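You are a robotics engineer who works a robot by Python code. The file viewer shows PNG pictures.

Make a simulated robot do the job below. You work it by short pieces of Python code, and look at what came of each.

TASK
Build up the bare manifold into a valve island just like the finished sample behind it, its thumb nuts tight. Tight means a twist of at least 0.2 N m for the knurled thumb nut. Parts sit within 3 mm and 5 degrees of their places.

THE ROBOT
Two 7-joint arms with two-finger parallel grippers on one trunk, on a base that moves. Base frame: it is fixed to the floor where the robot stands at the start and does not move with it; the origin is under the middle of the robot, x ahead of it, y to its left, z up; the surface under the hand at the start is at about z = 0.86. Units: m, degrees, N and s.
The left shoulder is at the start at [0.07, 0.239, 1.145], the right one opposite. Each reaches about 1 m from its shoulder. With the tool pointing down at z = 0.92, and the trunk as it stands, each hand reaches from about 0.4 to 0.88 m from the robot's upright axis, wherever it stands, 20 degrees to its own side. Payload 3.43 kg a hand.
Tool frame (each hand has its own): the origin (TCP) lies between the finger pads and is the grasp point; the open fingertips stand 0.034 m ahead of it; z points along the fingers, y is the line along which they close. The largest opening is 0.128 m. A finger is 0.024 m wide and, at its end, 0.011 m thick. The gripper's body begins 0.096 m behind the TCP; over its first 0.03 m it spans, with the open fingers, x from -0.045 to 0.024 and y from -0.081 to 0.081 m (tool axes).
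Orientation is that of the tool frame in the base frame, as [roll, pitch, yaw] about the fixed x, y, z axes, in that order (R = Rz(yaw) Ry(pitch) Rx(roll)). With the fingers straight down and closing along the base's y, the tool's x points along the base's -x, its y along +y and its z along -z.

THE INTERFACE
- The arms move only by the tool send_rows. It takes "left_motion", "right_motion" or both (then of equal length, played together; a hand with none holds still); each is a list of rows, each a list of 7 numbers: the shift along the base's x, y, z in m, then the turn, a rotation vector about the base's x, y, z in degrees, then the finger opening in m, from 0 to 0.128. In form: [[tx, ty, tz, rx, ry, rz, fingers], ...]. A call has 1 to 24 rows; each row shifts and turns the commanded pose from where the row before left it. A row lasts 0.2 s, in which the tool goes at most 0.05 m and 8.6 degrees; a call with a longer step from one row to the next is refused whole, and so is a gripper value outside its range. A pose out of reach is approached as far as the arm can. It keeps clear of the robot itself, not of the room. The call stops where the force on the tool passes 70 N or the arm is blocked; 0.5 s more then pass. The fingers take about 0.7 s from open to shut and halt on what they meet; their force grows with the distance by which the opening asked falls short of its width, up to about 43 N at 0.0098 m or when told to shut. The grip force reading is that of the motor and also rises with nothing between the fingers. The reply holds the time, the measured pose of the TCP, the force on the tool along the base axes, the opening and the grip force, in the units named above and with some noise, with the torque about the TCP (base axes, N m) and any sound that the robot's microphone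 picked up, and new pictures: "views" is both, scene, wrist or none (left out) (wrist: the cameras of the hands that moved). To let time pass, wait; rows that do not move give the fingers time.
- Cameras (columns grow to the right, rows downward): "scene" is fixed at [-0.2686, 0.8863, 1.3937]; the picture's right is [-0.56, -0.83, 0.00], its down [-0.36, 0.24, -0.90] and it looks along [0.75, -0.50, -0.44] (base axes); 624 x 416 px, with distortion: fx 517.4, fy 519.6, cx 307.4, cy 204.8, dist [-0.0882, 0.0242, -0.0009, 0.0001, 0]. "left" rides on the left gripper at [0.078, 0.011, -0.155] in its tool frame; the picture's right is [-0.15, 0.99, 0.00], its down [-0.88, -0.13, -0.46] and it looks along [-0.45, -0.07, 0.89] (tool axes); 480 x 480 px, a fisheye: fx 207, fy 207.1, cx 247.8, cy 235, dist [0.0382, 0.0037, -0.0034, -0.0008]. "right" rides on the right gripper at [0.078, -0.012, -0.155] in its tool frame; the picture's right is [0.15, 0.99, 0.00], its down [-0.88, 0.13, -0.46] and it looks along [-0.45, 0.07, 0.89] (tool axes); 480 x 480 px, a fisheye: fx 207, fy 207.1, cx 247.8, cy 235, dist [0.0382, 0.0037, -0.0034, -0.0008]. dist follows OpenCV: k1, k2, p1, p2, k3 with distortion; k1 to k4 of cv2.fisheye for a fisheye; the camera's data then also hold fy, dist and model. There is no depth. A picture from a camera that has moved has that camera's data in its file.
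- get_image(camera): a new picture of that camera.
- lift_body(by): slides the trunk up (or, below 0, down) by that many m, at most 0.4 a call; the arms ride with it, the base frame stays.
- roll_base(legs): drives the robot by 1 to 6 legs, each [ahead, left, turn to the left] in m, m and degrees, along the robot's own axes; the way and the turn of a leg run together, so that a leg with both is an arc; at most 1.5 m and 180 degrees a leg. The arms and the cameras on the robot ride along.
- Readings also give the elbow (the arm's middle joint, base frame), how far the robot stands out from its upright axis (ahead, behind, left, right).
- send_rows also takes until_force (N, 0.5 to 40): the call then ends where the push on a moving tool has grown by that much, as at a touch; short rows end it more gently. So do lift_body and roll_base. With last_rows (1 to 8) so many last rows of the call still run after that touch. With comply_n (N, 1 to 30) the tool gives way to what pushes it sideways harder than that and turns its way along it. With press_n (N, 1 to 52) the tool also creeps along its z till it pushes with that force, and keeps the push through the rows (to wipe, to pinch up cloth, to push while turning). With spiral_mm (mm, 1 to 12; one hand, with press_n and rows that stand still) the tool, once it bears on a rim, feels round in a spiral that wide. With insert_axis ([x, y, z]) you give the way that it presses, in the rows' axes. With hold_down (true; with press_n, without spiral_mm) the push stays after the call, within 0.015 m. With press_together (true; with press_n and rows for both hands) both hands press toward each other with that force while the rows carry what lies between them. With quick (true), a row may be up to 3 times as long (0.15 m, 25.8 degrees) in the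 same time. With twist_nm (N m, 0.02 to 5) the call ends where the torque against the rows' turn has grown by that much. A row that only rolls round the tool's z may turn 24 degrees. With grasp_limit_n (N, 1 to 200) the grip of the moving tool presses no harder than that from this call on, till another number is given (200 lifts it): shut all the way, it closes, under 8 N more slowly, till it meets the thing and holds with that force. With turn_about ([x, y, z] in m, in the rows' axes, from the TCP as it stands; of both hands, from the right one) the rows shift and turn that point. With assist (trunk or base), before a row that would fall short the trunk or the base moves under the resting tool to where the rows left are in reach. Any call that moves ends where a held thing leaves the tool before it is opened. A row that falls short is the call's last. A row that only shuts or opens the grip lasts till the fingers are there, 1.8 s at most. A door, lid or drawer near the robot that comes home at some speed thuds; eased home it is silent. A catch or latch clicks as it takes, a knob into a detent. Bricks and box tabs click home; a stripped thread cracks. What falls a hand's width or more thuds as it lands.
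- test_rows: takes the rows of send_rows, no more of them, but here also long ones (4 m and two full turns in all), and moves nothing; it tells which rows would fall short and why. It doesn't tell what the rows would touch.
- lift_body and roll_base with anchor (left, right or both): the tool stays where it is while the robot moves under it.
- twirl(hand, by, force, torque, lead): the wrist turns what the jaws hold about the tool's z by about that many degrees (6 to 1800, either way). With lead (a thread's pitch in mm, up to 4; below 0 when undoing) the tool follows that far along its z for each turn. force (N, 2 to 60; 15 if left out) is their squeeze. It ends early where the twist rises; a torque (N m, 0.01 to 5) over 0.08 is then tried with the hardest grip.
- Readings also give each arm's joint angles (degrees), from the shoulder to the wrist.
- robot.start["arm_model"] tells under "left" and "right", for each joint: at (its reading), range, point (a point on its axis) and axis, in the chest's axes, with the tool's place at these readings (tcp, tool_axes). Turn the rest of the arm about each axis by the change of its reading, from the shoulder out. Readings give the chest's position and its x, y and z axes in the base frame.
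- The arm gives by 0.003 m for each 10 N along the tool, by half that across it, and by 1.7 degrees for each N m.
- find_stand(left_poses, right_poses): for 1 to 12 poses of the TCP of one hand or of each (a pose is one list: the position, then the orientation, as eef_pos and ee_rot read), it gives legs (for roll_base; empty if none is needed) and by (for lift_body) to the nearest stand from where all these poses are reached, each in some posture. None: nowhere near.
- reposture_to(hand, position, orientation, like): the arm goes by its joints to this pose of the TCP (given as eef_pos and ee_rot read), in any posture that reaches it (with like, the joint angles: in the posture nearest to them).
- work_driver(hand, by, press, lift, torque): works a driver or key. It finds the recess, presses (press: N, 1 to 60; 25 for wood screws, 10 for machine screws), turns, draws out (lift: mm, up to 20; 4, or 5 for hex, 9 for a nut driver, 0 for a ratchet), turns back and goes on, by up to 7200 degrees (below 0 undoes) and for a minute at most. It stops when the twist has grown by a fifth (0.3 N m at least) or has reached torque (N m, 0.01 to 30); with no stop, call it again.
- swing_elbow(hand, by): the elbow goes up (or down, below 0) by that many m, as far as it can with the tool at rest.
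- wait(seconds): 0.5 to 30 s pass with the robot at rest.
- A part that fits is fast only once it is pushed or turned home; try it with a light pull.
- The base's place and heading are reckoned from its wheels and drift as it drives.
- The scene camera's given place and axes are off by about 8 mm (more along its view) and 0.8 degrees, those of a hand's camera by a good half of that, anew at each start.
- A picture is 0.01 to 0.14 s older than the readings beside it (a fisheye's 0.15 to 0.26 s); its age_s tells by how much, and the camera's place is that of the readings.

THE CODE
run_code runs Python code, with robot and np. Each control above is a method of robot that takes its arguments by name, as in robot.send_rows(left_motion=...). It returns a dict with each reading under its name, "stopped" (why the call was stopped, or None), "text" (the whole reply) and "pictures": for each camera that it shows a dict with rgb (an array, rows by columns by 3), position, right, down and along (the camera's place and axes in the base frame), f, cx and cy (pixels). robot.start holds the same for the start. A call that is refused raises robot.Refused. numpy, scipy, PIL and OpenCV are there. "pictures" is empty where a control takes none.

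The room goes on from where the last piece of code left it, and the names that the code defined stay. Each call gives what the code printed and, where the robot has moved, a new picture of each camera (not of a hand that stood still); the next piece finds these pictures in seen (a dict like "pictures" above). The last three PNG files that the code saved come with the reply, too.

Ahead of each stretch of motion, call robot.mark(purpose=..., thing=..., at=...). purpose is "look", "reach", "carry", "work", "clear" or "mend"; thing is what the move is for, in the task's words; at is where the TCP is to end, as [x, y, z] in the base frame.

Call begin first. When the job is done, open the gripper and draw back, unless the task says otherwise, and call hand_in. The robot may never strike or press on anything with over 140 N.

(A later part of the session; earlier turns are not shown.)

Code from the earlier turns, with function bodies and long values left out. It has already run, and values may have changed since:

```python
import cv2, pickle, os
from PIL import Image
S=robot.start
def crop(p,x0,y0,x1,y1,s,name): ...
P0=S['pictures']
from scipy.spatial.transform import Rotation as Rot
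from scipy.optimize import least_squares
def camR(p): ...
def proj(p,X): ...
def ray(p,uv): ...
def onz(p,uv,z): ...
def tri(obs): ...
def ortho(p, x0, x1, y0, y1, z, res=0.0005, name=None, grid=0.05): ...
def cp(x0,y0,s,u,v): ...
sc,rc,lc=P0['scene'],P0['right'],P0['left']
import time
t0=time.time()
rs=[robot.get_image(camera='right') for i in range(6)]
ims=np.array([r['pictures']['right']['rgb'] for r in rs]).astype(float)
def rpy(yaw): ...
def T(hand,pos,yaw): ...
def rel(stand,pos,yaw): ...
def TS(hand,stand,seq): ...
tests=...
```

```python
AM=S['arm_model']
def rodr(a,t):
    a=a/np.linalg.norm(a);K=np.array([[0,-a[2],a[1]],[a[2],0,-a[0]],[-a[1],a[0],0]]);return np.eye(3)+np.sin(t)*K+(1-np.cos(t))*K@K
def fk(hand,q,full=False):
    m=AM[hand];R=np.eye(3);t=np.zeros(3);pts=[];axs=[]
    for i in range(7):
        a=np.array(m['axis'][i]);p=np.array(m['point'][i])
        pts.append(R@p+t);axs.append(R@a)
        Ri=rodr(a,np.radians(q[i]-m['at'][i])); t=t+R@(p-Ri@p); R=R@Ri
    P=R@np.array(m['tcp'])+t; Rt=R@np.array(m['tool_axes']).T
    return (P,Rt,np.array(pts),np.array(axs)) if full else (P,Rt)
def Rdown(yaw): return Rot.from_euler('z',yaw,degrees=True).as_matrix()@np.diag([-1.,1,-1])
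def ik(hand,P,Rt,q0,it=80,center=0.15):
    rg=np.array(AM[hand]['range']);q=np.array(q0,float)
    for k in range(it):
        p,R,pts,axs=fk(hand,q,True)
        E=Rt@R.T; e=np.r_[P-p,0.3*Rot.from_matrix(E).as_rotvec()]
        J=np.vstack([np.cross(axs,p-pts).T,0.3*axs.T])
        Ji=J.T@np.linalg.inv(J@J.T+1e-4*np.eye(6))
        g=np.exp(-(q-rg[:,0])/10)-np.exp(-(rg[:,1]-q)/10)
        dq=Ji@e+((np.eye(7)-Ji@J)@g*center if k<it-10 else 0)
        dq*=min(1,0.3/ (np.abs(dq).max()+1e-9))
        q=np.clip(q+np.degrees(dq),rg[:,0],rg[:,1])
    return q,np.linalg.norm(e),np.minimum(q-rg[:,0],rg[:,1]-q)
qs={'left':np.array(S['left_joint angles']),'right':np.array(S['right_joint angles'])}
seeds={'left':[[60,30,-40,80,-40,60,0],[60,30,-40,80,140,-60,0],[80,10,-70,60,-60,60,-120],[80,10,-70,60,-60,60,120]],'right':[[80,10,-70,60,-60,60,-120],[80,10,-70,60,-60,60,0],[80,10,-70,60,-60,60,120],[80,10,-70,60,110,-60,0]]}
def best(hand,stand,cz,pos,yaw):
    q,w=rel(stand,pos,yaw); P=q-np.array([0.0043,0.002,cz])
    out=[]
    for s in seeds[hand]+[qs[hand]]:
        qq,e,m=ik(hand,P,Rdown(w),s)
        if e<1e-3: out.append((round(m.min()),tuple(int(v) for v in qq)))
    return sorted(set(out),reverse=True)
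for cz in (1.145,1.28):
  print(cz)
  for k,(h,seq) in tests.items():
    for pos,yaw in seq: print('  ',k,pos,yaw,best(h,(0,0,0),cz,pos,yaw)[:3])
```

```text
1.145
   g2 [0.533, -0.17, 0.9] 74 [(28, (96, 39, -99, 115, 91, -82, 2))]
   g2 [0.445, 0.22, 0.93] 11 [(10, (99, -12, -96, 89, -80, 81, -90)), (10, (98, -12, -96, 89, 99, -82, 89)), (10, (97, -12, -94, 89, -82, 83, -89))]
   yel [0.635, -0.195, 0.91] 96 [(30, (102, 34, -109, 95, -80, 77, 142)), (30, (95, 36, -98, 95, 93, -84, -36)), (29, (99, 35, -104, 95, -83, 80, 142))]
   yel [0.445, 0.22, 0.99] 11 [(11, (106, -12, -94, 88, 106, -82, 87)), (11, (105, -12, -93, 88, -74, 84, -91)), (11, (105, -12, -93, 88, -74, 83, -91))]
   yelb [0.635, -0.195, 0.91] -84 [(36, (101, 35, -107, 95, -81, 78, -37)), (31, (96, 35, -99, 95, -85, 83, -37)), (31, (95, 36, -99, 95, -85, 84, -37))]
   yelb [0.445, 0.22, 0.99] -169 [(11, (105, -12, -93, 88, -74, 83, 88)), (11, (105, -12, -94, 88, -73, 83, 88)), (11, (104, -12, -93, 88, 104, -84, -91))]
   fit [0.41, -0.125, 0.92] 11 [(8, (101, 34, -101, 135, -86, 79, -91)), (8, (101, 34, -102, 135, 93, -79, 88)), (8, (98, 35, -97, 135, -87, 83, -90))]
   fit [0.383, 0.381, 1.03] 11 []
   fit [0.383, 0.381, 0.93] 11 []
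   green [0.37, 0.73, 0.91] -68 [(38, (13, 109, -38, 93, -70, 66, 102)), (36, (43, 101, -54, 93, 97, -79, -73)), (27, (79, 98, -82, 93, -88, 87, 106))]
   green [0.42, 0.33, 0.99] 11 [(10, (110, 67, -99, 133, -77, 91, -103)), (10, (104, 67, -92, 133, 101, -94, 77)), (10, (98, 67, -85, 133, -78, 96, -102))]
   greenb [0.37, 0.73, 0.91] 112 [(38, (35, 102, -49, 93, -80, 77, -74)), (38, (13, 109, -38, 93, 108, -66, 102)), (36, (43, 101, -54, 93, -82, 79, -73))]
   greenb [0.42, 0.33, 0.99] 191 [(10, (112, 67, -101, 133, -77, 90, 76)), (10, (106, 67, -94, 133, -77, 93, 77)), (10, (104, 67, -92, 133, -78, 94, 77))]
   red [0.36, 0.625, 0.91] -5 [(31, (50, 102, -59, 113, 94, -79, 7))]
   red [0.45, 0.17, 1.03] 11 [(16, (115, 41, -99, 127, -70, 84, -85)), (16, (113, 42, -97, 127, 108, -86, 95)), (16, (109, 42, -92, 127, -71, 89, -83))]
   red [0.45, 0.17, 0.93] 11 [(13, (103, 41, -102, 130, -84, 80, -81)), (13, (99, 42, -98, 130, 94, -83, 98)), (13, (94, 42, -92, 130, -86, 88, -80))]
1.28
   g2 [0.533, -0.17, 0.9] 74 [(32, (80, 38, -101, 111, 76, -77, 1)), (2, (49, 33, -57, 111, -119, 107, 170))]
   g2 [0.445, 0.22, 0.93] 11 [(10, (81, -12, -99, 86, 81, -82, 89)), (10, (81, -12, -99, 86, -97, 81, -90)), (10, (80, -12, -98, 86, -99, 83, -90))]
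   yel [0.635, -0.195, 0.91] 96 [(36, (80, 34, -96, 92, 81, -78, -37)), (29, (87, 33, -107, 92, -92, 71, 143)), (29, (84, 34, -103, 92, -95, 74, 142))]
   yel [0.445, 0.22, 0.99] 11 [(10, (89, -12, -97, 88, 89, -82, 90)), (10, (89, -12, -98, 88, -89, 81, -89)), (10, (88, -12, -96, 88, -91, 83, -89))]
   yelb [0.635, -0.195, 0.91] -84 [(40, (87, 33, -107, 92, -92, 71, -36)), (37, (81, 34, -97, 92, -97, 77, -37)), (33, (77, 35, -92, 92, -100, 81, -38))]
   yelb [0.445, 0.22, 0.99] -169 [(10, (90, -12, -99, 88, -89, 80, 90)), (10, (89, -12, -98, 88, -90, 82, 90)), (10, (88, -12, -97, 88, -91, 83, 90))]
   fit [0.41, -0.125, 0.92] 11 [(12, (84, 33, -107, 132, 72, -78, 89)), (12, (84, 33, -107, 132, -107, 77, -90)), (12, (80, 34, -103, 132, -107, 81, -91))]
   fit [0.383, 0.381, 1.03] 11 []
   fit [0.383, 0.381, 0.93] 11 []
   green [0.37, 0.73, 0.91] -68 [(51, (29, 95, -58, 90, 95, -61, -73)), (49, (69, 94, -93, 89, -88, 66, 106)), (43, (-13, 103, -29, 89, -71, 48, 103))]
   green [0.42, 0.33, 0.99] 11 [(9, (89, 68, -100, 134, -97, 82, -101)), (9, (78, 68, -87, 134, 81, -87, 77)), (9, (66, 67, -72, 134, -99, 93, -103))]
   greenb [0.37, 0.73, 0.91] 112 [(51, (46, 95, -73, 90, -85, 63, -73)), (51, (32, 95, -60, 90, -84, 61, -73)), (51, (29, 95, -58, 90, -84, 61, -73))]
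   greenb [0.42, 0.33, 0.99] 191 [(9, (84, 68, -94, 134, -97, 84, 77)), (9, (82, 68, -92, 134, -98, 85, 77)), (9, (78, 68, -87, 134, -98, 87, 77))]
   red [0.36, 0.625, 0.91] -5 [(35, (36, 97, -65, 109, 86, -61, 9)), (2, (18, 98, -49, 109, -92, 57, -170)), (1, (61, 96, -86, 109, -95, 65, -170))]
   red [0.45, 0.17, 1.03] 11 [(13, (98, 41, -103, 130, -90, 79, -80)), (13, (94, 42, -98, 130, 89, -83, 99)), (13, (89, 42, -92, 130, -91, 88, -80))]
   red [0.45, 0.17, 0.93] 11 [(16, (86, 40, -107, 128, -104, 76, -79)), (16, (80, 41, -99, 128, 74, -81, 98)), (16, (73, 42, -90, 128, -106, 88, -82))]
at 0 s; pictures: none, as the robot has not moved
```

```python
LAST=dict(S); LOG=[]; PICS=[]
OPEN={'left':0.128,'right':0.128}; YAW={'left':0.,'right':0.}
def upd(r):
    for k,v in r.items():
        if k!='pictures': LAST[k]=v
    LOG.append({k:v for k,v in r.items() if k!='pictures'})
    return r
def pose(hand):
    return np.array(LAST[hand+'_eef_pos']),Rot.from_euler('xyz',LAST[hand+'_ee_rot'],degrees=True).as_matrix()
def yawof(R,near):
    y=np.degrees(np.arctan2(-R[1,0],-R[0,0])); return near+(y-near+180)%360-180
def show(hand,r=None):
    r=r or LAST
    print(hand,'t',r['t'],'pos',r[hand+'_eef_pos'],'rot',r[hand+'_ee_rot'],'F',r[hand+'_wrist_force'],'T',r[hand+'_ft_torque'],'open',r[hand+'_opening'],'grip',r[hand+'_grasp_force'],'stop',r['stopped'])
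    print('    q',r[hand+'_joint angles'],'chest',r.get('chest position'),{k:v for k,v in r.items() if k not in S and k!='pictures'})
def snap(cam,n=4,tag=''):
    ps=[robot.get_image(camera=cam)['pictures'][cam] for i in range(n)]
    p=dict(ps[-1]); p['f32']=np.mean([q['rgb'] for q in ps],0).astype(np.float32); p['rgb']=np.clip(p['f32']+.5,0,255).astype(np.uint8)
    p['cam']=cam;p['tag']=tag;p['id']=len(PICS)
    if cam!='scene': p['tcp'],p['R']=pose(cam); p['open']=LAST[cam+'_opening']
    PICS.append(p); return p
def mkrows(hand,wps,v=0.04,w=8.0,start=None,ramp=3):
    # wps: list of (pos,yaw,open); None keeps the value
    p0,R0=start or pose(hand); y0=yawof(R0,YAW[hand])
    K=[np.r_[p0,y0,OPEN[hand]]]
    for pos,yaw,op in wps:
        k=K[-1].copy()
        if pos is not None: k[:3]=pos
        if yaw is not None: k[3]=yaw
        if op is not None: k[4]=op
        K.append(k)
    K=np.array(K);d=np.diff(K,axis=0)
    c=np.maximum(np.maximum(np.linalg.norm(d[:,:3],axis=1)/v,np.abs(d[:,3])/w),1e-3); s=np.r_[0,np.cumsum(c)]
    n=1
    while True:
        sp=np.minimum(1,np.minimum(np.arange(1,n+1),np.arange(n,0,-1))/ramp)
        if sp.sum()>=s[-1]: break
        n+=1
    ss=np.r_[0,np.cumsum(sp)]/sp.sum()*s[-1]
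    Q=np.stack([np.interp(ss,s,K[:,j]) for j in range(5)],1)
    tilt=Rot.from_matrix(R0@Rdown(y0).T).as_rotvec()
    Rs=[Rot.from_rotvec(tilt*(1-i/n)).as_matrix()@Rdown(Q[i,3]) for i in range(n+1)]
    rows=[[float(x) for x in np.r_[Q[i+1,:3]-Q[i,:3],Rot.from_matrix(Rs[i+1]@Rs[i].T).as_rotvec(degrees=True),np.clip(Q[i+1,4],0,0.128)]] for i in range(n)]
    return rows,K[-1]
def go(hand,wps,v=0.04,w=8.0,quiet=False,ramp=3,**kw):
    rows,k=mkrows(hand,wps,v,w,ramp=ramp)
    for i in range(0,len(rows),24):
        t=robot.test_rows(**{hand+'_motion':rows[i:i+24]})['text']
        if 'every row is in reach' not in t: print('TEST:',t); raise RuntimeError('reach')
        r=upd(robot.send_rows(**{hand+'_motion':rows[i:i+24]},**kw))
        OPEN[hand]=rows[i:i+24][-1][6]
        if r['stopped']: break
    YAW[hand]=k[3]
    if not quiet: show(hand,r)
    return r
for c in ('scene','right','left'): snap(c,6,'start')
robot.mark(purpose='reach',thing='gasket',at=[0.597,-0.028,0.90])
r=go('right',[([0.66,-0.012,1.08],-55,0.09)])
print(r['text'])
p=snap('right'); print(p['position'],p['right'],p['along'])
```

```text
right t 3.2 pos [0.6565, -0.013, 1.0806] rot [180.0, 0.2, 125.1] F [0.5, -0.1, 0.1] T [0.01, -0.03, -0.01] open 0.0886 grip 0.0 stop None
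    q [107.0, 12.4, -90.7, 75.4, -74.9, 97.0, -61.4] chest [0.0042, 0.0017, 1.1453] {"right joints allow a turn about the tool's z of": [260.0, -110.0]}
t: 3.2
left_eef_pos: [0.3278, 0.4653, 1.2287]
left_ee_rot: [-179.9, -0.1, -180.0]
left_wrist_force: [-0.6, 0.1, -0.2]
left_ft_torque: [0.02, -0.03, -0.01]
left_opening: 0.1282
left_grasp_force: 0.0
left_joint angles: [13.0, 114.4, 23.9, 116.1, -49.8, 109.2, -144.3]
left_elbow: [0.0551, 0.6213, 1.3339]
right_eef_pos: [0.6565, -0.013, 1.0806]
right_ee_rot: [180.0, 0.2, 125.1]
right_wrist_force: [0.5, -0.1, 0.1]
right_ft_torque: [0.01, -0.03, -0.01]
right_opening: 0.0886
right_grasp_force: 0.0
right_joint angles: [107.0, 12.4, -90.7, 75.4, -74.9, 97.0, -61.4]
right_elbow: [0.4785, -0.3033, 1.2653]
right joints allow a turn about the tool's z of: [260.0, -110.0]
trunk travel left (down, up): [-0.625, 0.315]
robot x, y, heading: [0.0008, -0.0028, 0.1]
stands out: [0.723, 0.299, 0.712, 0.369]
chest position: [0.0042, 0.0017, 1.1453]
chest axes: [[1.0, 0.0, -0.0032], [0.0, 1.0, -0.0017], [0.0032, 0.0017, 1.0]]
[0.6031 0.044  1.2362] [ 0.726   0.6878 -0.0007] [ 0.3151 -0.3335 -0.8885]
at 3 s; pictures: scene, right
```

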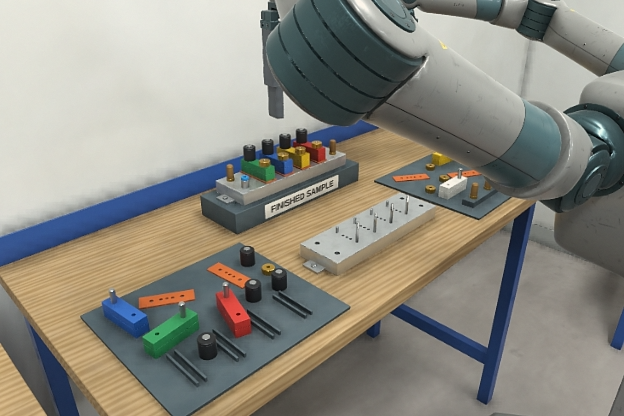

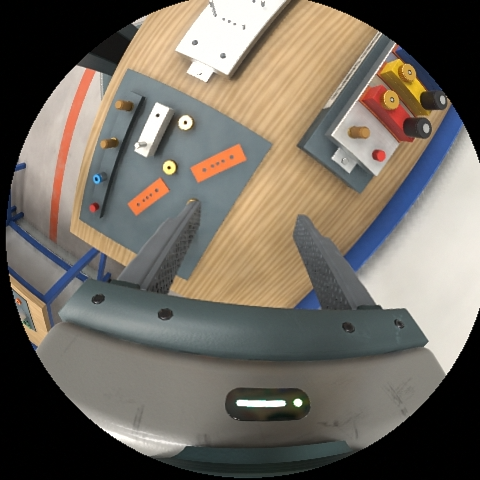

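```python
r=go('right',[([0.598,-0.028,0.975],-110,0.055)])
p=snap('right'); print(p['position'],p['right'],p['along'])
crop(p,120,60,380,310,4,'a.png')
for p in PICS:
    if p['cam']!='scene':
        print(p['cam'],p['R'].T@(p['position']-p['tcp']),Rot.from_matrix(p['R'].T@camR(p).T).as_euler('xyz',degrees=True))
```

```text
right t 5.7 pos [0.5987, -0.0276, 0.9749] rot [179.9, 0.0, 70.1] F [0.7, -0.2, 0.5] T [0.06, -0.03, -0.03] open 0.054 grip 0.1 stop None
    q [104.0, 18.5, -99.2, 94.8, -77.3, 84.3, 4.6] chest [0.0041, 0.0015, 1.145] {"right joints allow a turn about the tool's z of": [190.0, -170.0]}
[0.6152 0.0502 1.1311] [ 0.9805 -0.1968  0.0004] [-0.0895 -0.4481 -0.8896]
right [ 0.0777 -0.0116 -0.1558] [-27.2437   0.0039  81.3754]
left [ 0.078   0.0112 -0.1553] [-27.2065   0.0167  98.4296]
right [ 0.0768 -0.0109 -0.1559] [-27.1121  -0.0118  81.646 ]
right [ 0.0788 -0.0107 -0.1562] [-27.1723  -0.0731  81.45  ]
at 6 s; pictures: scene, right, a.png
```

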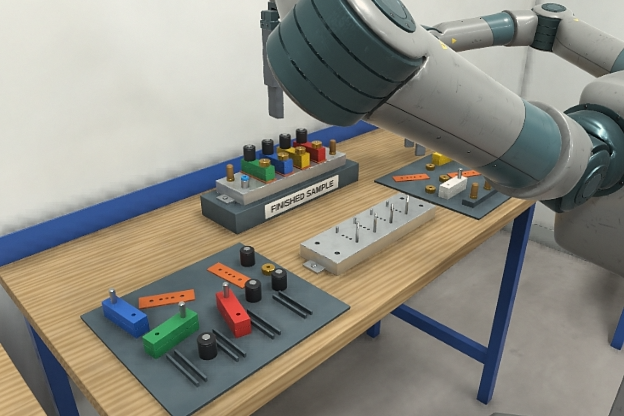

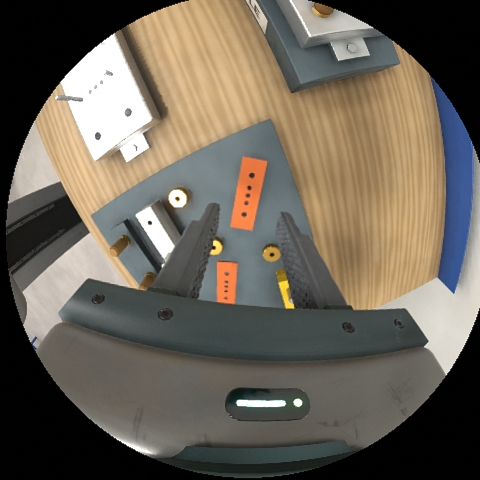

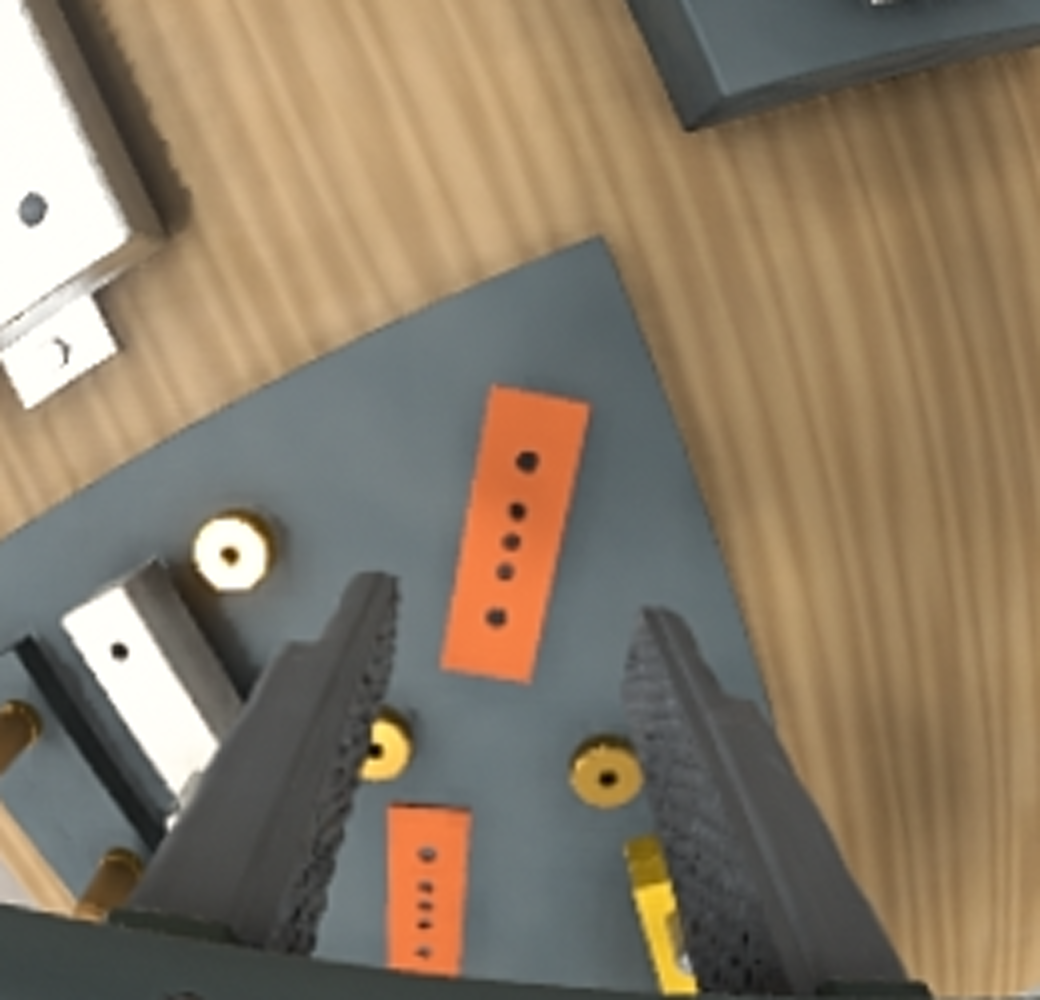

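```python
def blob(p,uv,r,it=3):
    im=p['f32']; uv=np.array(uv,float)
    for k in range(it):
        g=np.arange(-r-1.5,r+1.51,0.25); U,V=np.meshgrid(g,g)
        pa=cv2.remap(im,(U+uv[0]).astype(np.float32),(V+uv[1]).astype(np.float32),cv2.INTER_CUBIC)
        lum=pa@np.array([0.3,0.59,0.11])
        rr=np.hypot(U,V); bg=np.median(lum[(rr>r)&(rr<r+1.5)])
        d=np.clip(bg-lum,0,None)*(rr<=r); d=np.clip(d-0.3*d.max(),0,0.4*d.max())
        uv=uv+np.array([(d*U).sum(),(d*V).sum()])/(d.sum()+1e-9)
    return uv
r0,r1,r2=PICS[1],PICS[3],PICS[4]
L0={'g1a':(cp(110,0,6,852,731),0.868,.0035),'g1b':(cp(110,0,6,720,656),0.868,.0035),'g2a':(cp(110,0,6,482,509),0.868,.0035),'g2b':(cp(110,0,6,350,468),0.868,.0035),
'n1':(cp(110,0,6,879,452),0.877,.003),'n2':(cp(110,0,6,632,498),0.877,.003),'n3':(cp(110,0,6,522,712),0.877,.003),'wh':(cp(110,0,6,847,317),0.9,.0035),'ye':(cp(110,0,6,209,763),0.9,.0035),
'pRF':(cp(280,20,5,195,274),0.892,.005),'pRN':(cp(280,20,5,188,157),0.892,.005)}
LM={k:onz(r0,v[0],v[1]) for k,v in L0.items()}; LR={k:v[2] for k,v in L0.items()}
def overlay(p,pts,name,box=(0,0,480,480),s=2.5,pts2=None):
    x0,y0,x1,y1=box
    im=cv2.resize(p['rgb'][y0:y1,x0:x1],None,fx=s,fy=s,interpolation=cv2.INTER_CUBIC).copy()
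    for P_,col in ((pts,(0,255,0)),(pts2 or {},(255,0,255))):
      for k,uv in P_.items():
        c=(int(round((uv[0]-x0+.5)*s-.5)),int(round((uv[1]-y0+.5)*s-.5)))
        cv2.drawMarker(im,c,col,cv2.MARKER_CROSS,7,1)
        if P_ is pts: cv2.putText(im,str(k),(c[0]+8,c[1]-8),0,0.4,col,1)
    Image.fromarray(im).save(name)
overlay(r1,{k:proj(r1,X) for k,X in LM.items()},'a.png',(60,0,300,240),4)
overlay(r2,{k:proj(r2,X) for k,X in LM.items()},'b.png',(60,70,320,320),4)
```

```text
at 6 s; pictures: a.png, b.png
```

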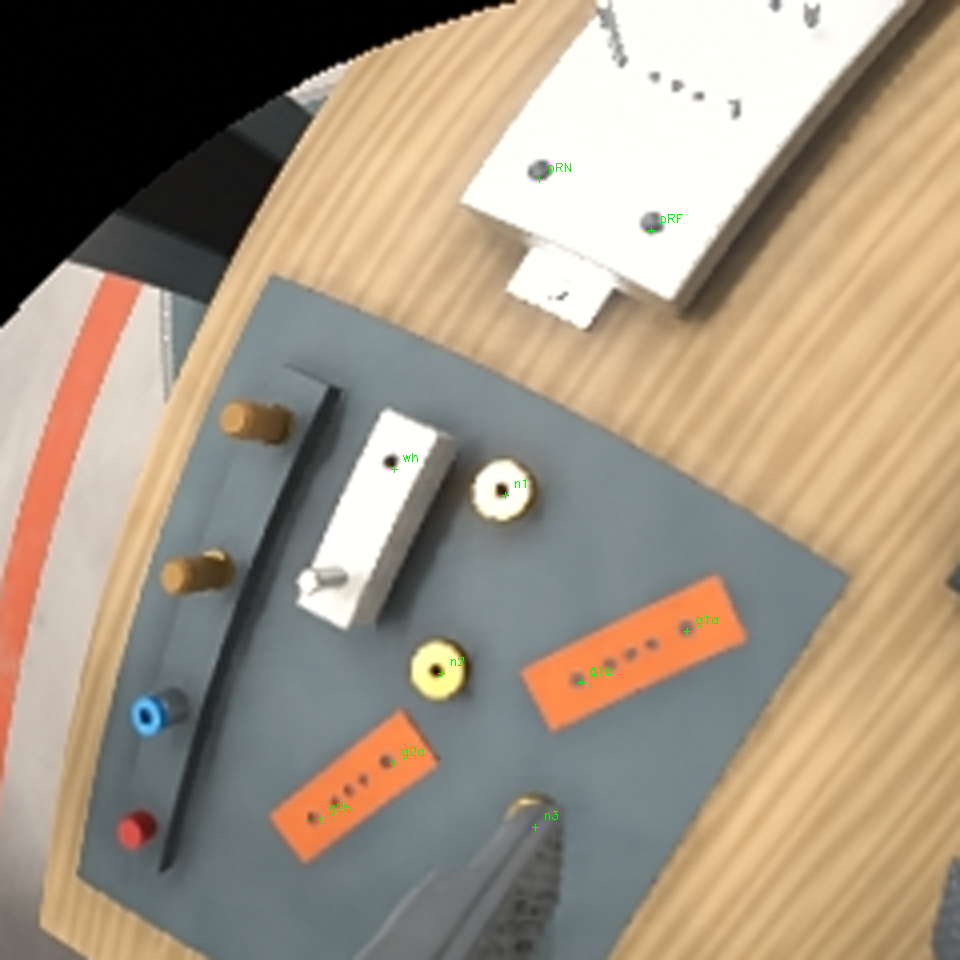

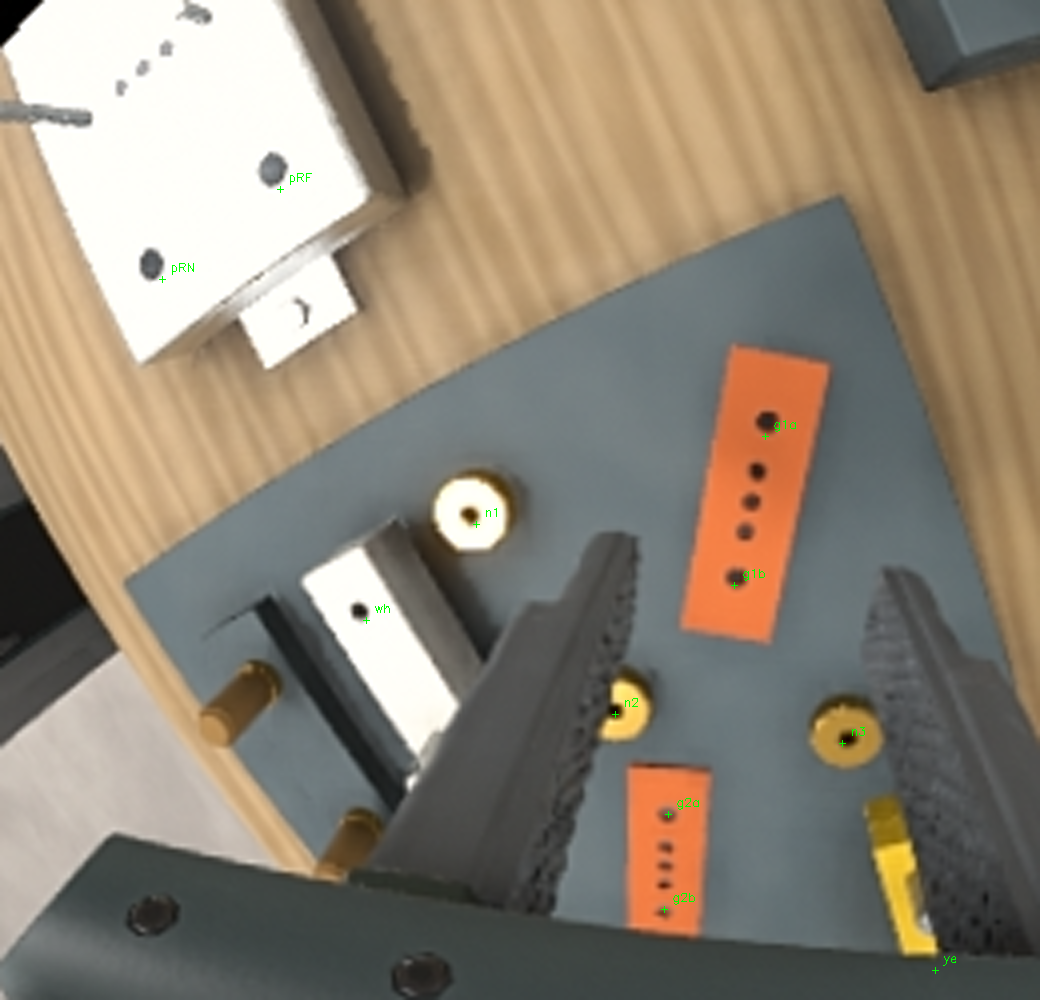

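```python
OBS={}  # (picid,name)->(uv,sigma)
def add(p,name,uv,r=None,sig=0.25):
    if r: uv=blob(p,uv,r)
    OBS[(p['id'],name)]=(np.array(uv),sig)
for k,v in L0.items(): add(r0,k,v[0],3.2 if k[0]=='p' else 2.6)
for k,uv in dict(g1a=(686,628),g1b=(578,679),g2a=(387,762),g2b=(314,818),n1=(501,490),n2=(436,670),wh=(390,461),pRF=(651,222),pRN=(539,170)).items(): add(r1,k,cp(60,0,4,*uv),4 if k[0]=='p' else 3)
for k,uv in dict(g1a=(767,421),g1b=(736,578),g2a=(667,814),g2b=(664,911),n1=(470,514),n3=(847,738),wh=(360,611),pRF=(272,169),pRN=(151,264)).items(): add(r2,k,cp(60,70,4,*uv),5 if k[0]=='p' else 3.6)
add(r0,'mR1',cp(110,0,6,1016,858),sig=.7);add(r1,'mR1',cp(60,0,4,848,577),sig=.7);add(r2,'mR1',cp(60,70,4,841,197),sig=.7)
add(r0,'mR2',cp(110,0,6,974,76),sig=.7);add(r1,'mR2',cp(60,0,4,272,274),sig=.7);add(r2,'mR2',cp(60,70,4,124,581),sig=.7)
add(r0,'mR3',cp(110,0,6,60,238),sig=.7);add(r1,'mR3',cp(60,0,4,78,874),sig=.7)
add(r0,'cRN',cp(280,20,5,124,106),sig=.7);add(r1,'cRN',cp(60,0,4,462,202),sig=.7);add(r2,'cRN',cp(60,70,4,140,362),sig=.7)
add(r0,'cRF',cp(280,20,5,137,325),sig=.7);add(r1,'cRF',cp(60,0,4,670,298),sig=.7);add(r2,'cRF',cp(60,70,4,366,195),sig=.7)
for k,a,b,c in [('h0n',(323,210),(655,76),(121,87)),('h0m',(324,232),(677,86),(143,68)),('h0f',(326,254),(699,96),(166,48))]:
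    add(r0,k,cp(280,20,5,*a),1.9);add(r1,k,cp(60,0,4,*b),2.3);add(r2,k,cp(60,70,4,*c),2.8)
NOM={'right':(np.array([0.078,-0.0117,-0.1555]),Rot.from_euler('xyz',[-27.2,0,81.5],degrees=True).as_matrix()),
     'left':(np.array([0.078,0.0113,-0.1555]),Rot.from_euler('xyz',[-27.2,0,98.5],degrees=True).as_matrix())}
CAL={'right':np.zeros(6),'left':np.zeros(6),'scene':np.zeros(6)}
MODE='tcp'
def toolpose(p,mode=None):
    if (mode or MODE)=='tcp': return p['tcp'],p['R']
    t,Rc=NOM[p['cam']]; R=camR(p).T@Rc.T; return p['position']-R@t,R
def cc(p,cal=None,d=None,mode=None):
    c=CAL[p['cam']] if cal is None else cal
    q=dict(p)
    if p['cam']=='scene':
        pos=p['position']+c[:3]; Rc=Rot.from_rotvec(c[3:]).as_matrix()@camR(p).T
    else:
        T_,R=toolpose(p,mode); t,Rn=NOM[p['cam']]
        if d is not None: T_=T_+d[:3]; R=Rot.from_rotvec(d[3:]).as_matrix()@R
        pos=T_+R@(t+c[:3]); Rc=R@Rot.from_rotvec(c[3:]).as_matrix()@Rn
        q['T']=T_;q['RT']=R
    q['position']=pos;q['right'],q['down'],q['along']=Rc.T
    return q
def BA(mode='tcp',sp=0.0003,sr=0.001,verbose=True):
    names=sorted({n for i,n in OBS if sum(1 for j,m in OBS if m==n)>=2}); ids=sorted({i for i,n in OBS if n in names})
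    X0=np.array([tri([(cc(PICS[i],mode=mode),OBS[(i,n)][0]) for i in ids if (i,n) in OBS])[0] for n in names])
    cams=['right','left','scene']; per={i:([names.index(n) for j,n in OBS if j==i and n in names],np.array([OBS[(j,n)][0] for j,n in OBS if j==i and n in names]),np.array([OBS[(j,n)][1] for j,n in OBS if j==i and n in names])) for i in ids}
    pr=np.array([[.004]*3+[.008]*3]*2+[[.008]*3+[.014]*3])
    def un(x): return x[:18].reshape(3,6),x[18:18+6*len(ids)].reshape(-1,6),x[18+6*len(ids):].reshape(-1,3)
    def f(x):
        C,D,X=un(x);out=[(C/pr).ravel(),(D/np.array([sp]*3+[sr]*3)).ravel()]
        for k,i in enumerate(ids):
            ix,uv,sg=per[i]; e=((proj(cc(PICS[i],C[cams.index(PICS[i]['cam'])],D[k],mode),X[ix])-uv)/sg[:,None]).ravel()
            out.append(e/(1+(e/3)**2)**.25)
        return np.concatenate(out)
    s=least_squares(f,np.r_[np.array([CAL[c] for c in cams]).ravel(),np.zeros(6*len(ids)),X0.ravel()],x_scale=1e-3,method='lm')
    C,D,X=un(s.x); sd=np.sqrt(np.diag(np.linalg.inv(s.jac.T@s.jac))); Cs,Ds,Xs=un(sd)
    print(mode,'cost',2*s.cost,'dof',len(s.fun)-len(s.x))
    for k,c in enumerate(cams): print(c,C[k]*1e3,'+-',np.round(Cs[k]*1e3,2))
    if verbose:
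        for n,x,e in zip(names,X,Xs): print(n,x,np.round(e*1e3,1))
        for i,d in zip(ids,D): print(i,PICS[i]['cam'],np.round(d*1e3,2))
    return dict(zip(cams,C)),dict(zip(names,X)),dict(zip(ids,D))
a=BA('tcp');b=BA('pic',verbose=False)
```

```text
tcp cost 19.526014948769852 dof 48
right [-5.0503 -0.7424  0.0724 -7.5468  9.1347 -4.9401] +- [1.46 1.28 4.   3.06 4.3  7.36]
left [-0. -0.  0. -0.  0.  0.] +- [4. 4. 4. 8. 8. 8.]
scene [-0.  0. -0. -0. -0. -0.] +- [ 8.  8.  8. 14. 14. 14.]
cRF [0.5139 0.0935 0.8981] [3.2 2.1 9.5]
cRN [0.4188 0.0735 0.8962] [4.2 2.  7.1]
g1a [ 0.6094 -0.0015  0.874 ] [0.8 0.7 5.4]
g1b [ 0.5896 -0.0501  0.8753] [1.1 1.  5. ]
g2a [ 0.5443 -0.1389  0.8773] [1.9 1.7 5. ]
g2b [ 0.5293 -0.1896  0.8762] [2.3 2.2 5.2]
h0f [0.4577 0.1664 0.8952] [2.3 2.2 5.2]
h0m [0.4474 0.1646 0.8949] [2.4 2.2 5.2]
h0n [0.4381 0.1621 0.8955] [2.5 2.2 5.2]
mR1 [0.6435 0.0619 0.8753] [ 1.3  1.2 11.6]
mR2 [0.3493 0.0012 0.8702] [5.7 2.3 7.7]
mR3 [ 0.4187 -0.3346  0.8671] [ 7.   9.9 12.2]
n1 [ 0.5124 -0.008   0.8849] [1.6 1.1 5. ]
n2 [ 0.5395 -0.0855  0.8863] [1.7 1.5 5.8]
n3 [ 0.6168 -0.1129  0.8851] [1.4 1.4 4.7]
pRF [0.4856 0.1126 0.8956] [1.8 1.6 5.2]
pRN [0.435  0.1016 0.8969] [2.3 1.8 5.1]
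wh [ 0.4728 -0.0251  0.9035] [1.8 1.4 4.8]
1 right [-0.04 -0.15  0.08 -0.67  0.29  0.03]
3 right [ 0.21  0.21 -0.19  0.71 -0.79  0.8 ]
4 right [-0.18 -0.06  0.11 -0.12  0.32 -0.73]
pic cost 32.51058278447493 dof 48
right [-6.423  -0.5351  0.0559 -6.8516 12.2181 -3.583 ] +- [1.46 1.29 4.   3.12 4.29 7.38]
left [ 0. -0.  0. -0. -0. -0.] +- [4. 4. 4. 8. 8. 8.]
scene [-0.  0.  0.  0. -0.  0.] +- [ 8.  8.  8. 14. 14. 14.]
at 6 s; pictures: none, as the robot has not moved
```

```python
CAL.update(a[0]);LM=a[1]
r=go('right',[([0.5995,-0.0258,0.922],-112.2,0.045)])
p=snap('right')
crop(p,170,130,330,290,6,'a.png')
overlay(p,{k:proj(cc(p),X) for k,X in LM.items()},'b.png',(20,70,340,330),3)
```

```text
right t 6.7 pos [0.6011, -0.0258, 0.9223] rot [-180.0, -0.1, 67.8] F [-0.5, 0.3, -0.3] T [0.02, 0.03, 0.01] open 0.0449 grip 0.1 stop None
    q [99.8, 18.1, -101.4, 95.3, -81.6, 80.7, 7.8] chest [0.0042, 0.0015, 1.145] {"right joints allow a turn about the tool's z of": [180.0, -180.0]}
at 7 s; pictures: scene, right, a.png, b.png
```

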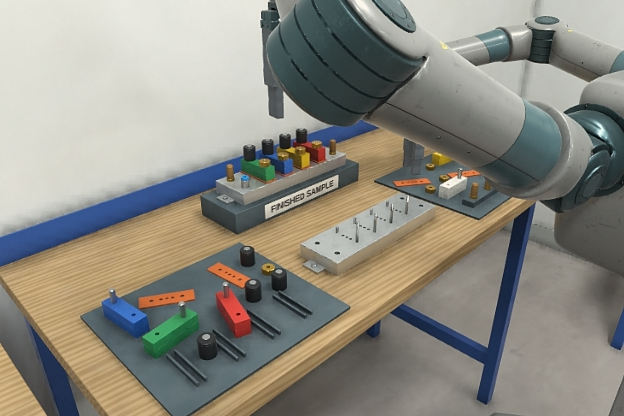

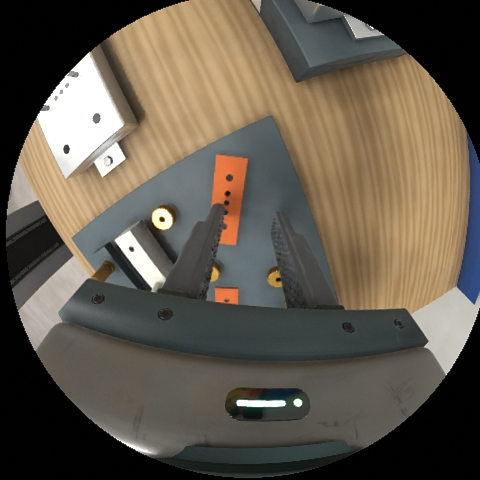

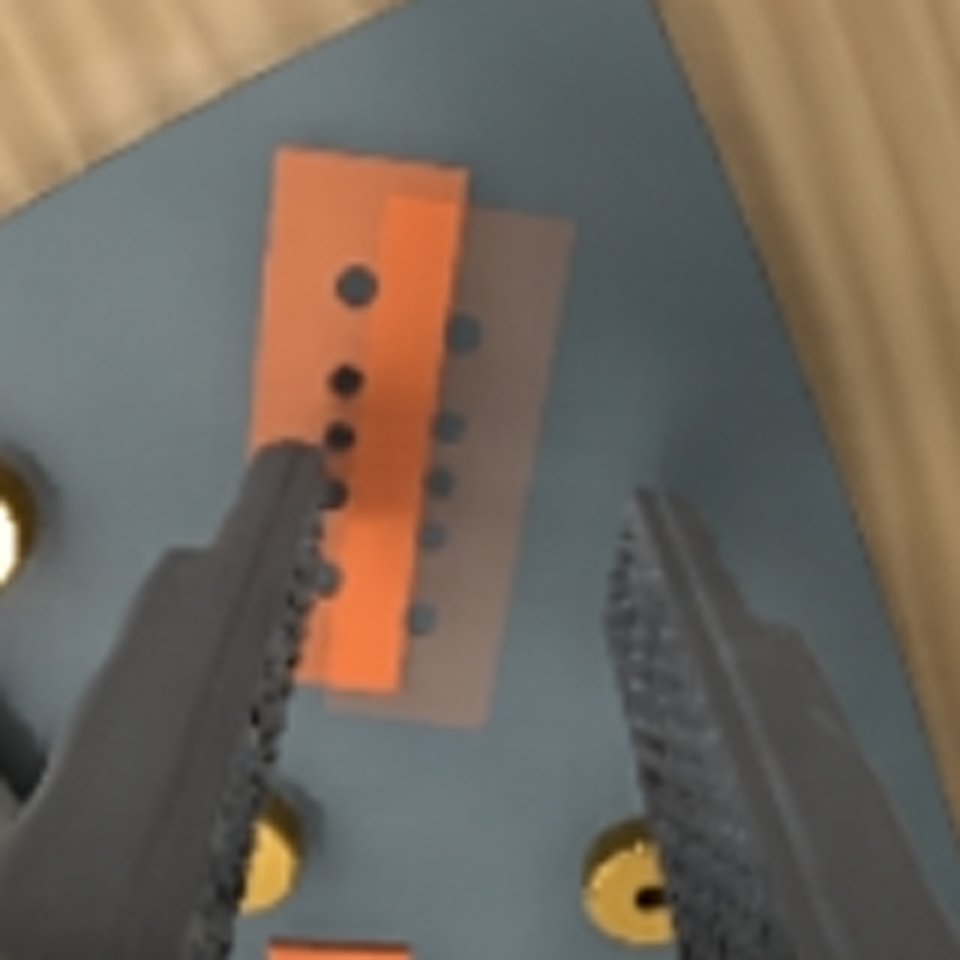

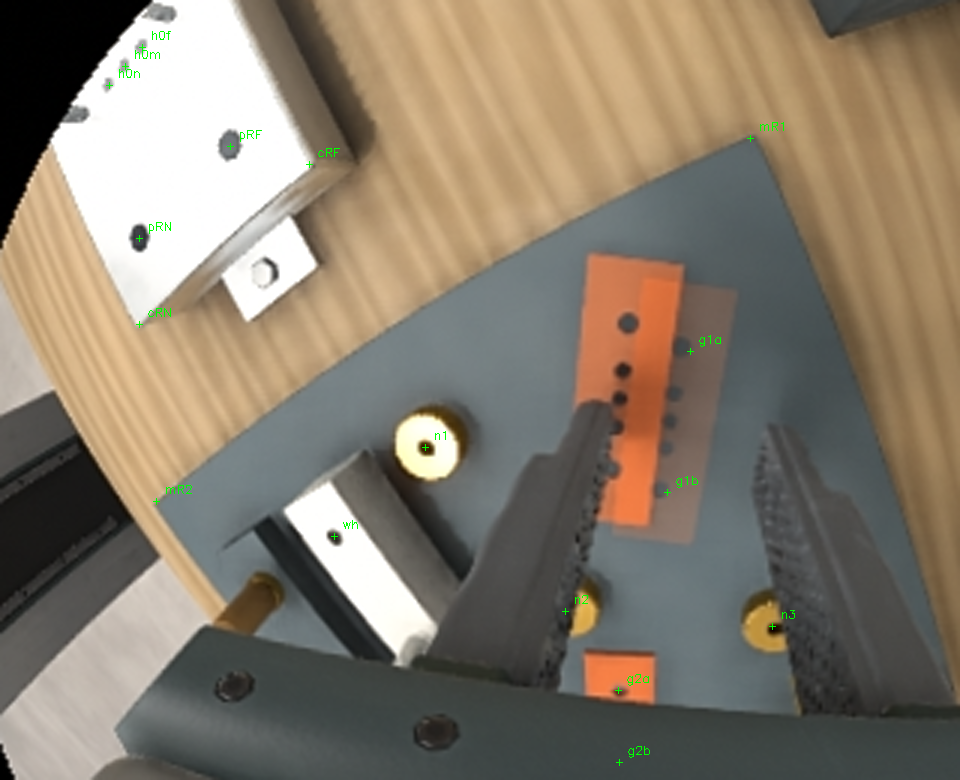

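```python
p=snap('right');r3=p
crop(p,170,130,330,290,6,'a.png')
s_=snap('scene')
crop(s_,360,130,530,230,6,'b.png')
q=cc(p)
for k in ['n1','wh','pRF','pRN','h0f','h0m','h0n','g2a']:
    add(p,k,proj(q,LM[k]),{'p':6.5,'h':3.,'n':3.8,'w':3.8,'g':3.2}[k[0]])
add(p,'mR1',cp(20,70,3,755,137),sig=.7)
A=onz(q,blob(p,cp(170,130,6,356,286),5),0.875);B=onz(q,blob(p,cp(170,130,6,346,381),4),0.875)
print(A,B,[onz(q,cp(170,130,6,*uv),0.875) for uv in [(276,148),(469,170),(399,692)]])
d=np.abs(s_['f32']-PICS[0]['f32']).max(2); Image.fromarray(np.clip(d*4,0,255).astype(np.uint8)).resize((1248,832)).save('c.png')
```

```text
[0.592  0.0127 0.875 ] [ 0.5861 -0.0026  0.875 ] [array([0.5853, 0.0382, 0.875 ]), array([0.6143, 0.027 , 0.875 ]), array([ 0.5795, -0.0623,  0.875 ])]
at 7 s; pictures: a.png, b.png, c.png
```

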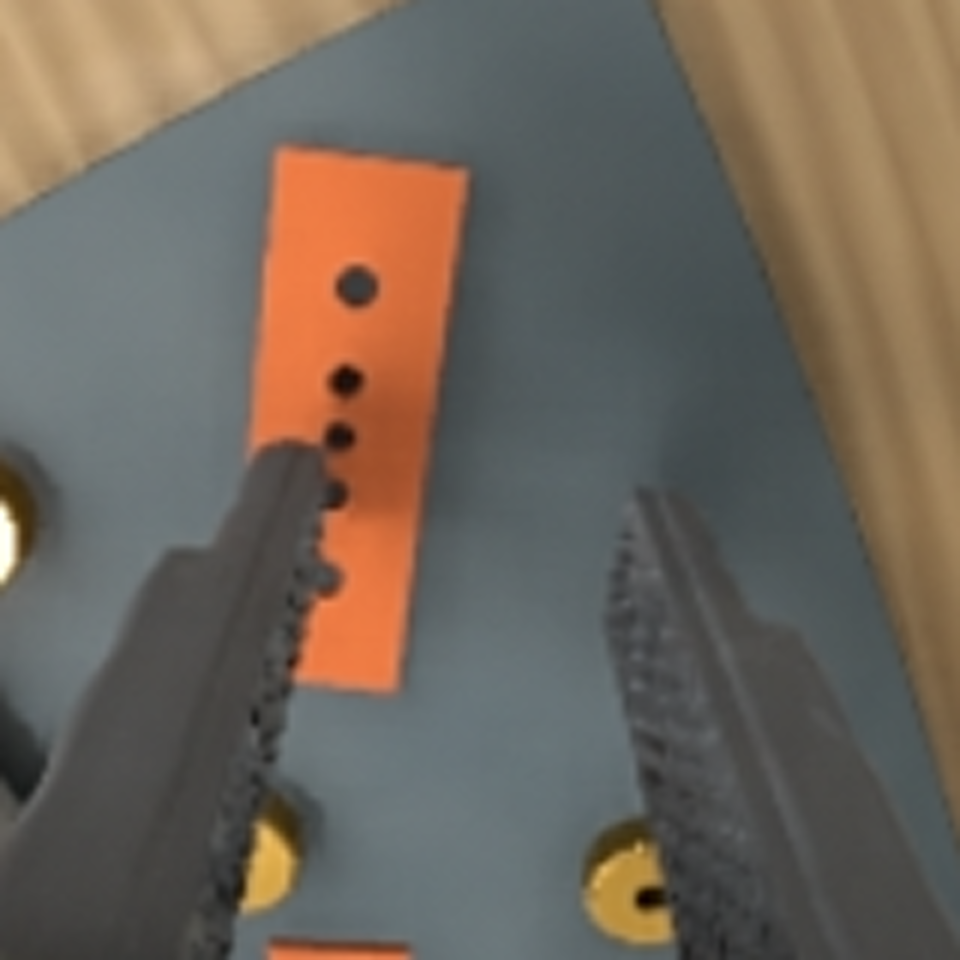

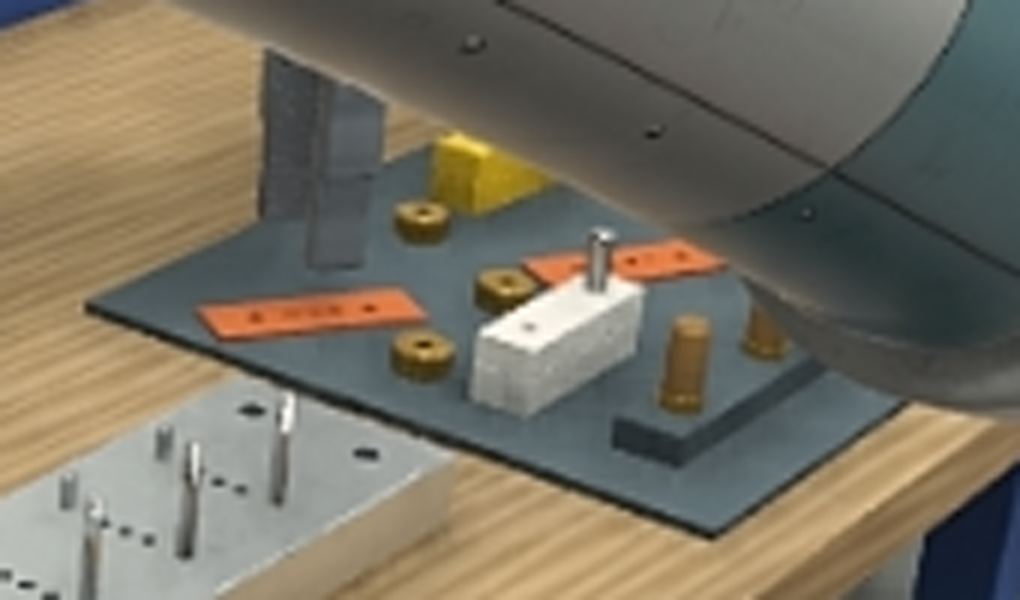

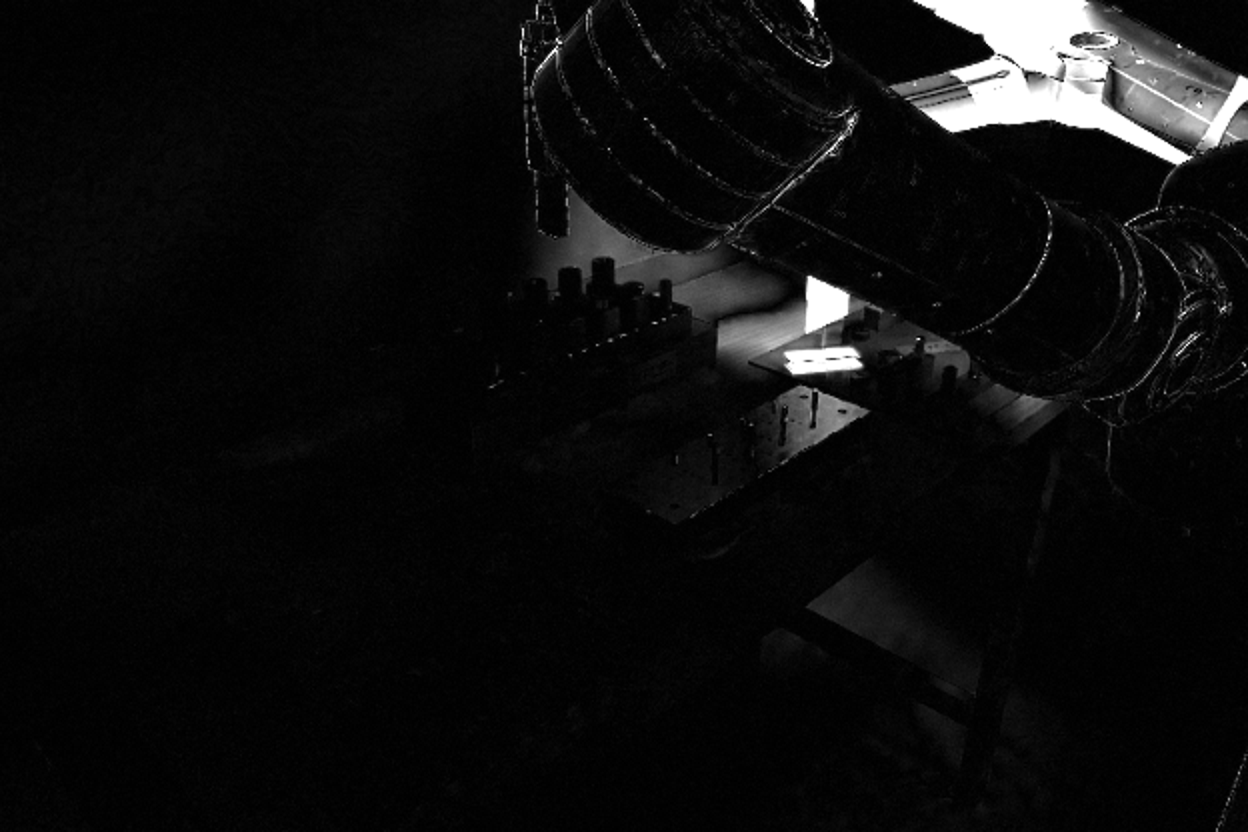

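```python
for k in [k for k in OBS if False]: pass
a=BA('tcp',verbose=False);b=BA('pic',verbose=False)
CAL.update(a[0]);LM=a[1]
print(toolpose(r3,'pic')[0]-r3['tcp'])
robot.mark(purpose='reach',thing='gasket',at=[0.5826,-0.0116,0.90])
r=go('right',[([0.5826,-0.0116,0.914],-111.3,0.045),([0.5826,-0.0116,0.892],None,None)],v=0.004,until_force=2,ramp=1)
print(r['text'])
p=snap('right')
crop(p,170,130,330,290,6,'a.png')
print(toolpose(p,'pic')[0]-p['tcp'])
```

```text
tcp cost 33.126431568028615 dof 66
right [-4.8967 -0.4704  0.2174 -7.2863  7.6628 -6.8514] +- [1.22 1.03 4.   2.69 3.71 7.34]
left [-0.  0. -0.  0. -0. -0.] +- [4. 4. 4. 8. 8. 8.]
scene [ 0.  0. -0. -0.  0.  0.] +- [ 8.  8.  8. 14. 14. 14.]
pic cost 38.57247077487005 dof 66
right [-6.403  -0.7463 -0.0019 -7.5938 12.4581 -3.5423] +- [1.22 1.04 4.   2.7  3.67 7.36]
left [ 0. -0. -0.  0.  0. -0.] +- [4. 4. 4. 8. 8. 8.]
scene [ 0. -0.  0. -0.  0.  0.] +- [ 8.  8.  8. 14. 14. 14.]
[ 0.0001  0.0006 -0.0014]
right t 10.1 pos [0.581, -0.0126, 0.8996] rot [-179.9, 0.0, 68.7] F [0.0, 0.2, -0.2] T [-0.01, 0.01, 0.01] open 0.0449 grip 0.2 stop stopped in row 12 (right hand): the force on the tool changed by as much as was asked; the commanded pose now lies on the row's line, as far along as the tool got
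    q [98.3, 17.2, -102.2, 98.2, -83.7, 79.2, 10.9] chest [0.0039, 0.0028, 1.1434] {"right joints allow a turn about the tool's z of": [160.0, -180.0], 'stopped in row 12 (right hand)': "the force on the tool changed by as much as was asked; the commanded pose now lies on the row's line, as far along as the tool got"}
t: 10.1
left_eef_pos: [0.3281, 0.4653, 1.2286]
left_ee_rot: [-179.9, -0.1, -180.0]
left_wrist_force: [0.1, 0.1, 0.0]
left_ft_torque: [-0.02, 0.01, -0.02]
left_opening: 0.1282
left_grasp_force: 0.2
left_joint angles: [12.9, 114.5, 24.0, 115.9, -49.7, 109.3, -144.4]
left_elbow: [0.0584, 0.6222, 1.3343]
right_eef_pos: [0.581, -0.0126, 0.8996]
right_ee_rot: [-179.9, 0.0, 68.7]
right_wrist_force: [0.0, 0.2, -0.2]
right_ft_torque: [-0.01, 0.01, 0.01]
right_opening: 0.0449
right_grasp_force: 0.2
right_joint angles: [98.3, 17.2, -102.2, 98.2, -83.7, 79.2, 10.9]
right_elbow: [0.484, -0.3356, 1.1973]
right joints allow a turn about the tool's z of: [160.0, -180.0]
trunk travel left (down, up): [-0.624, 0.316]
robot x, y, heading: [0.0008, -0.0028, 0.1]
stands out: [0.65, 0.299, 0.712, 0.402]
chest position: [0.0039, 0.0028, 1.1434]
chest axes: [[1.0, 0.0, -0.0033], [0.0, 1.0, -0.0017], [0.0033, 0.0017, 1.0]]
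stopped in row 12 (right hand): the force on the tool changed by as much as was asked; the commanded pose now lies on the row's line, as far along as the tool got
[ 0.0013 -0.0008 -0.0002]
at 10 s; pictures: scene, right, a.png
```

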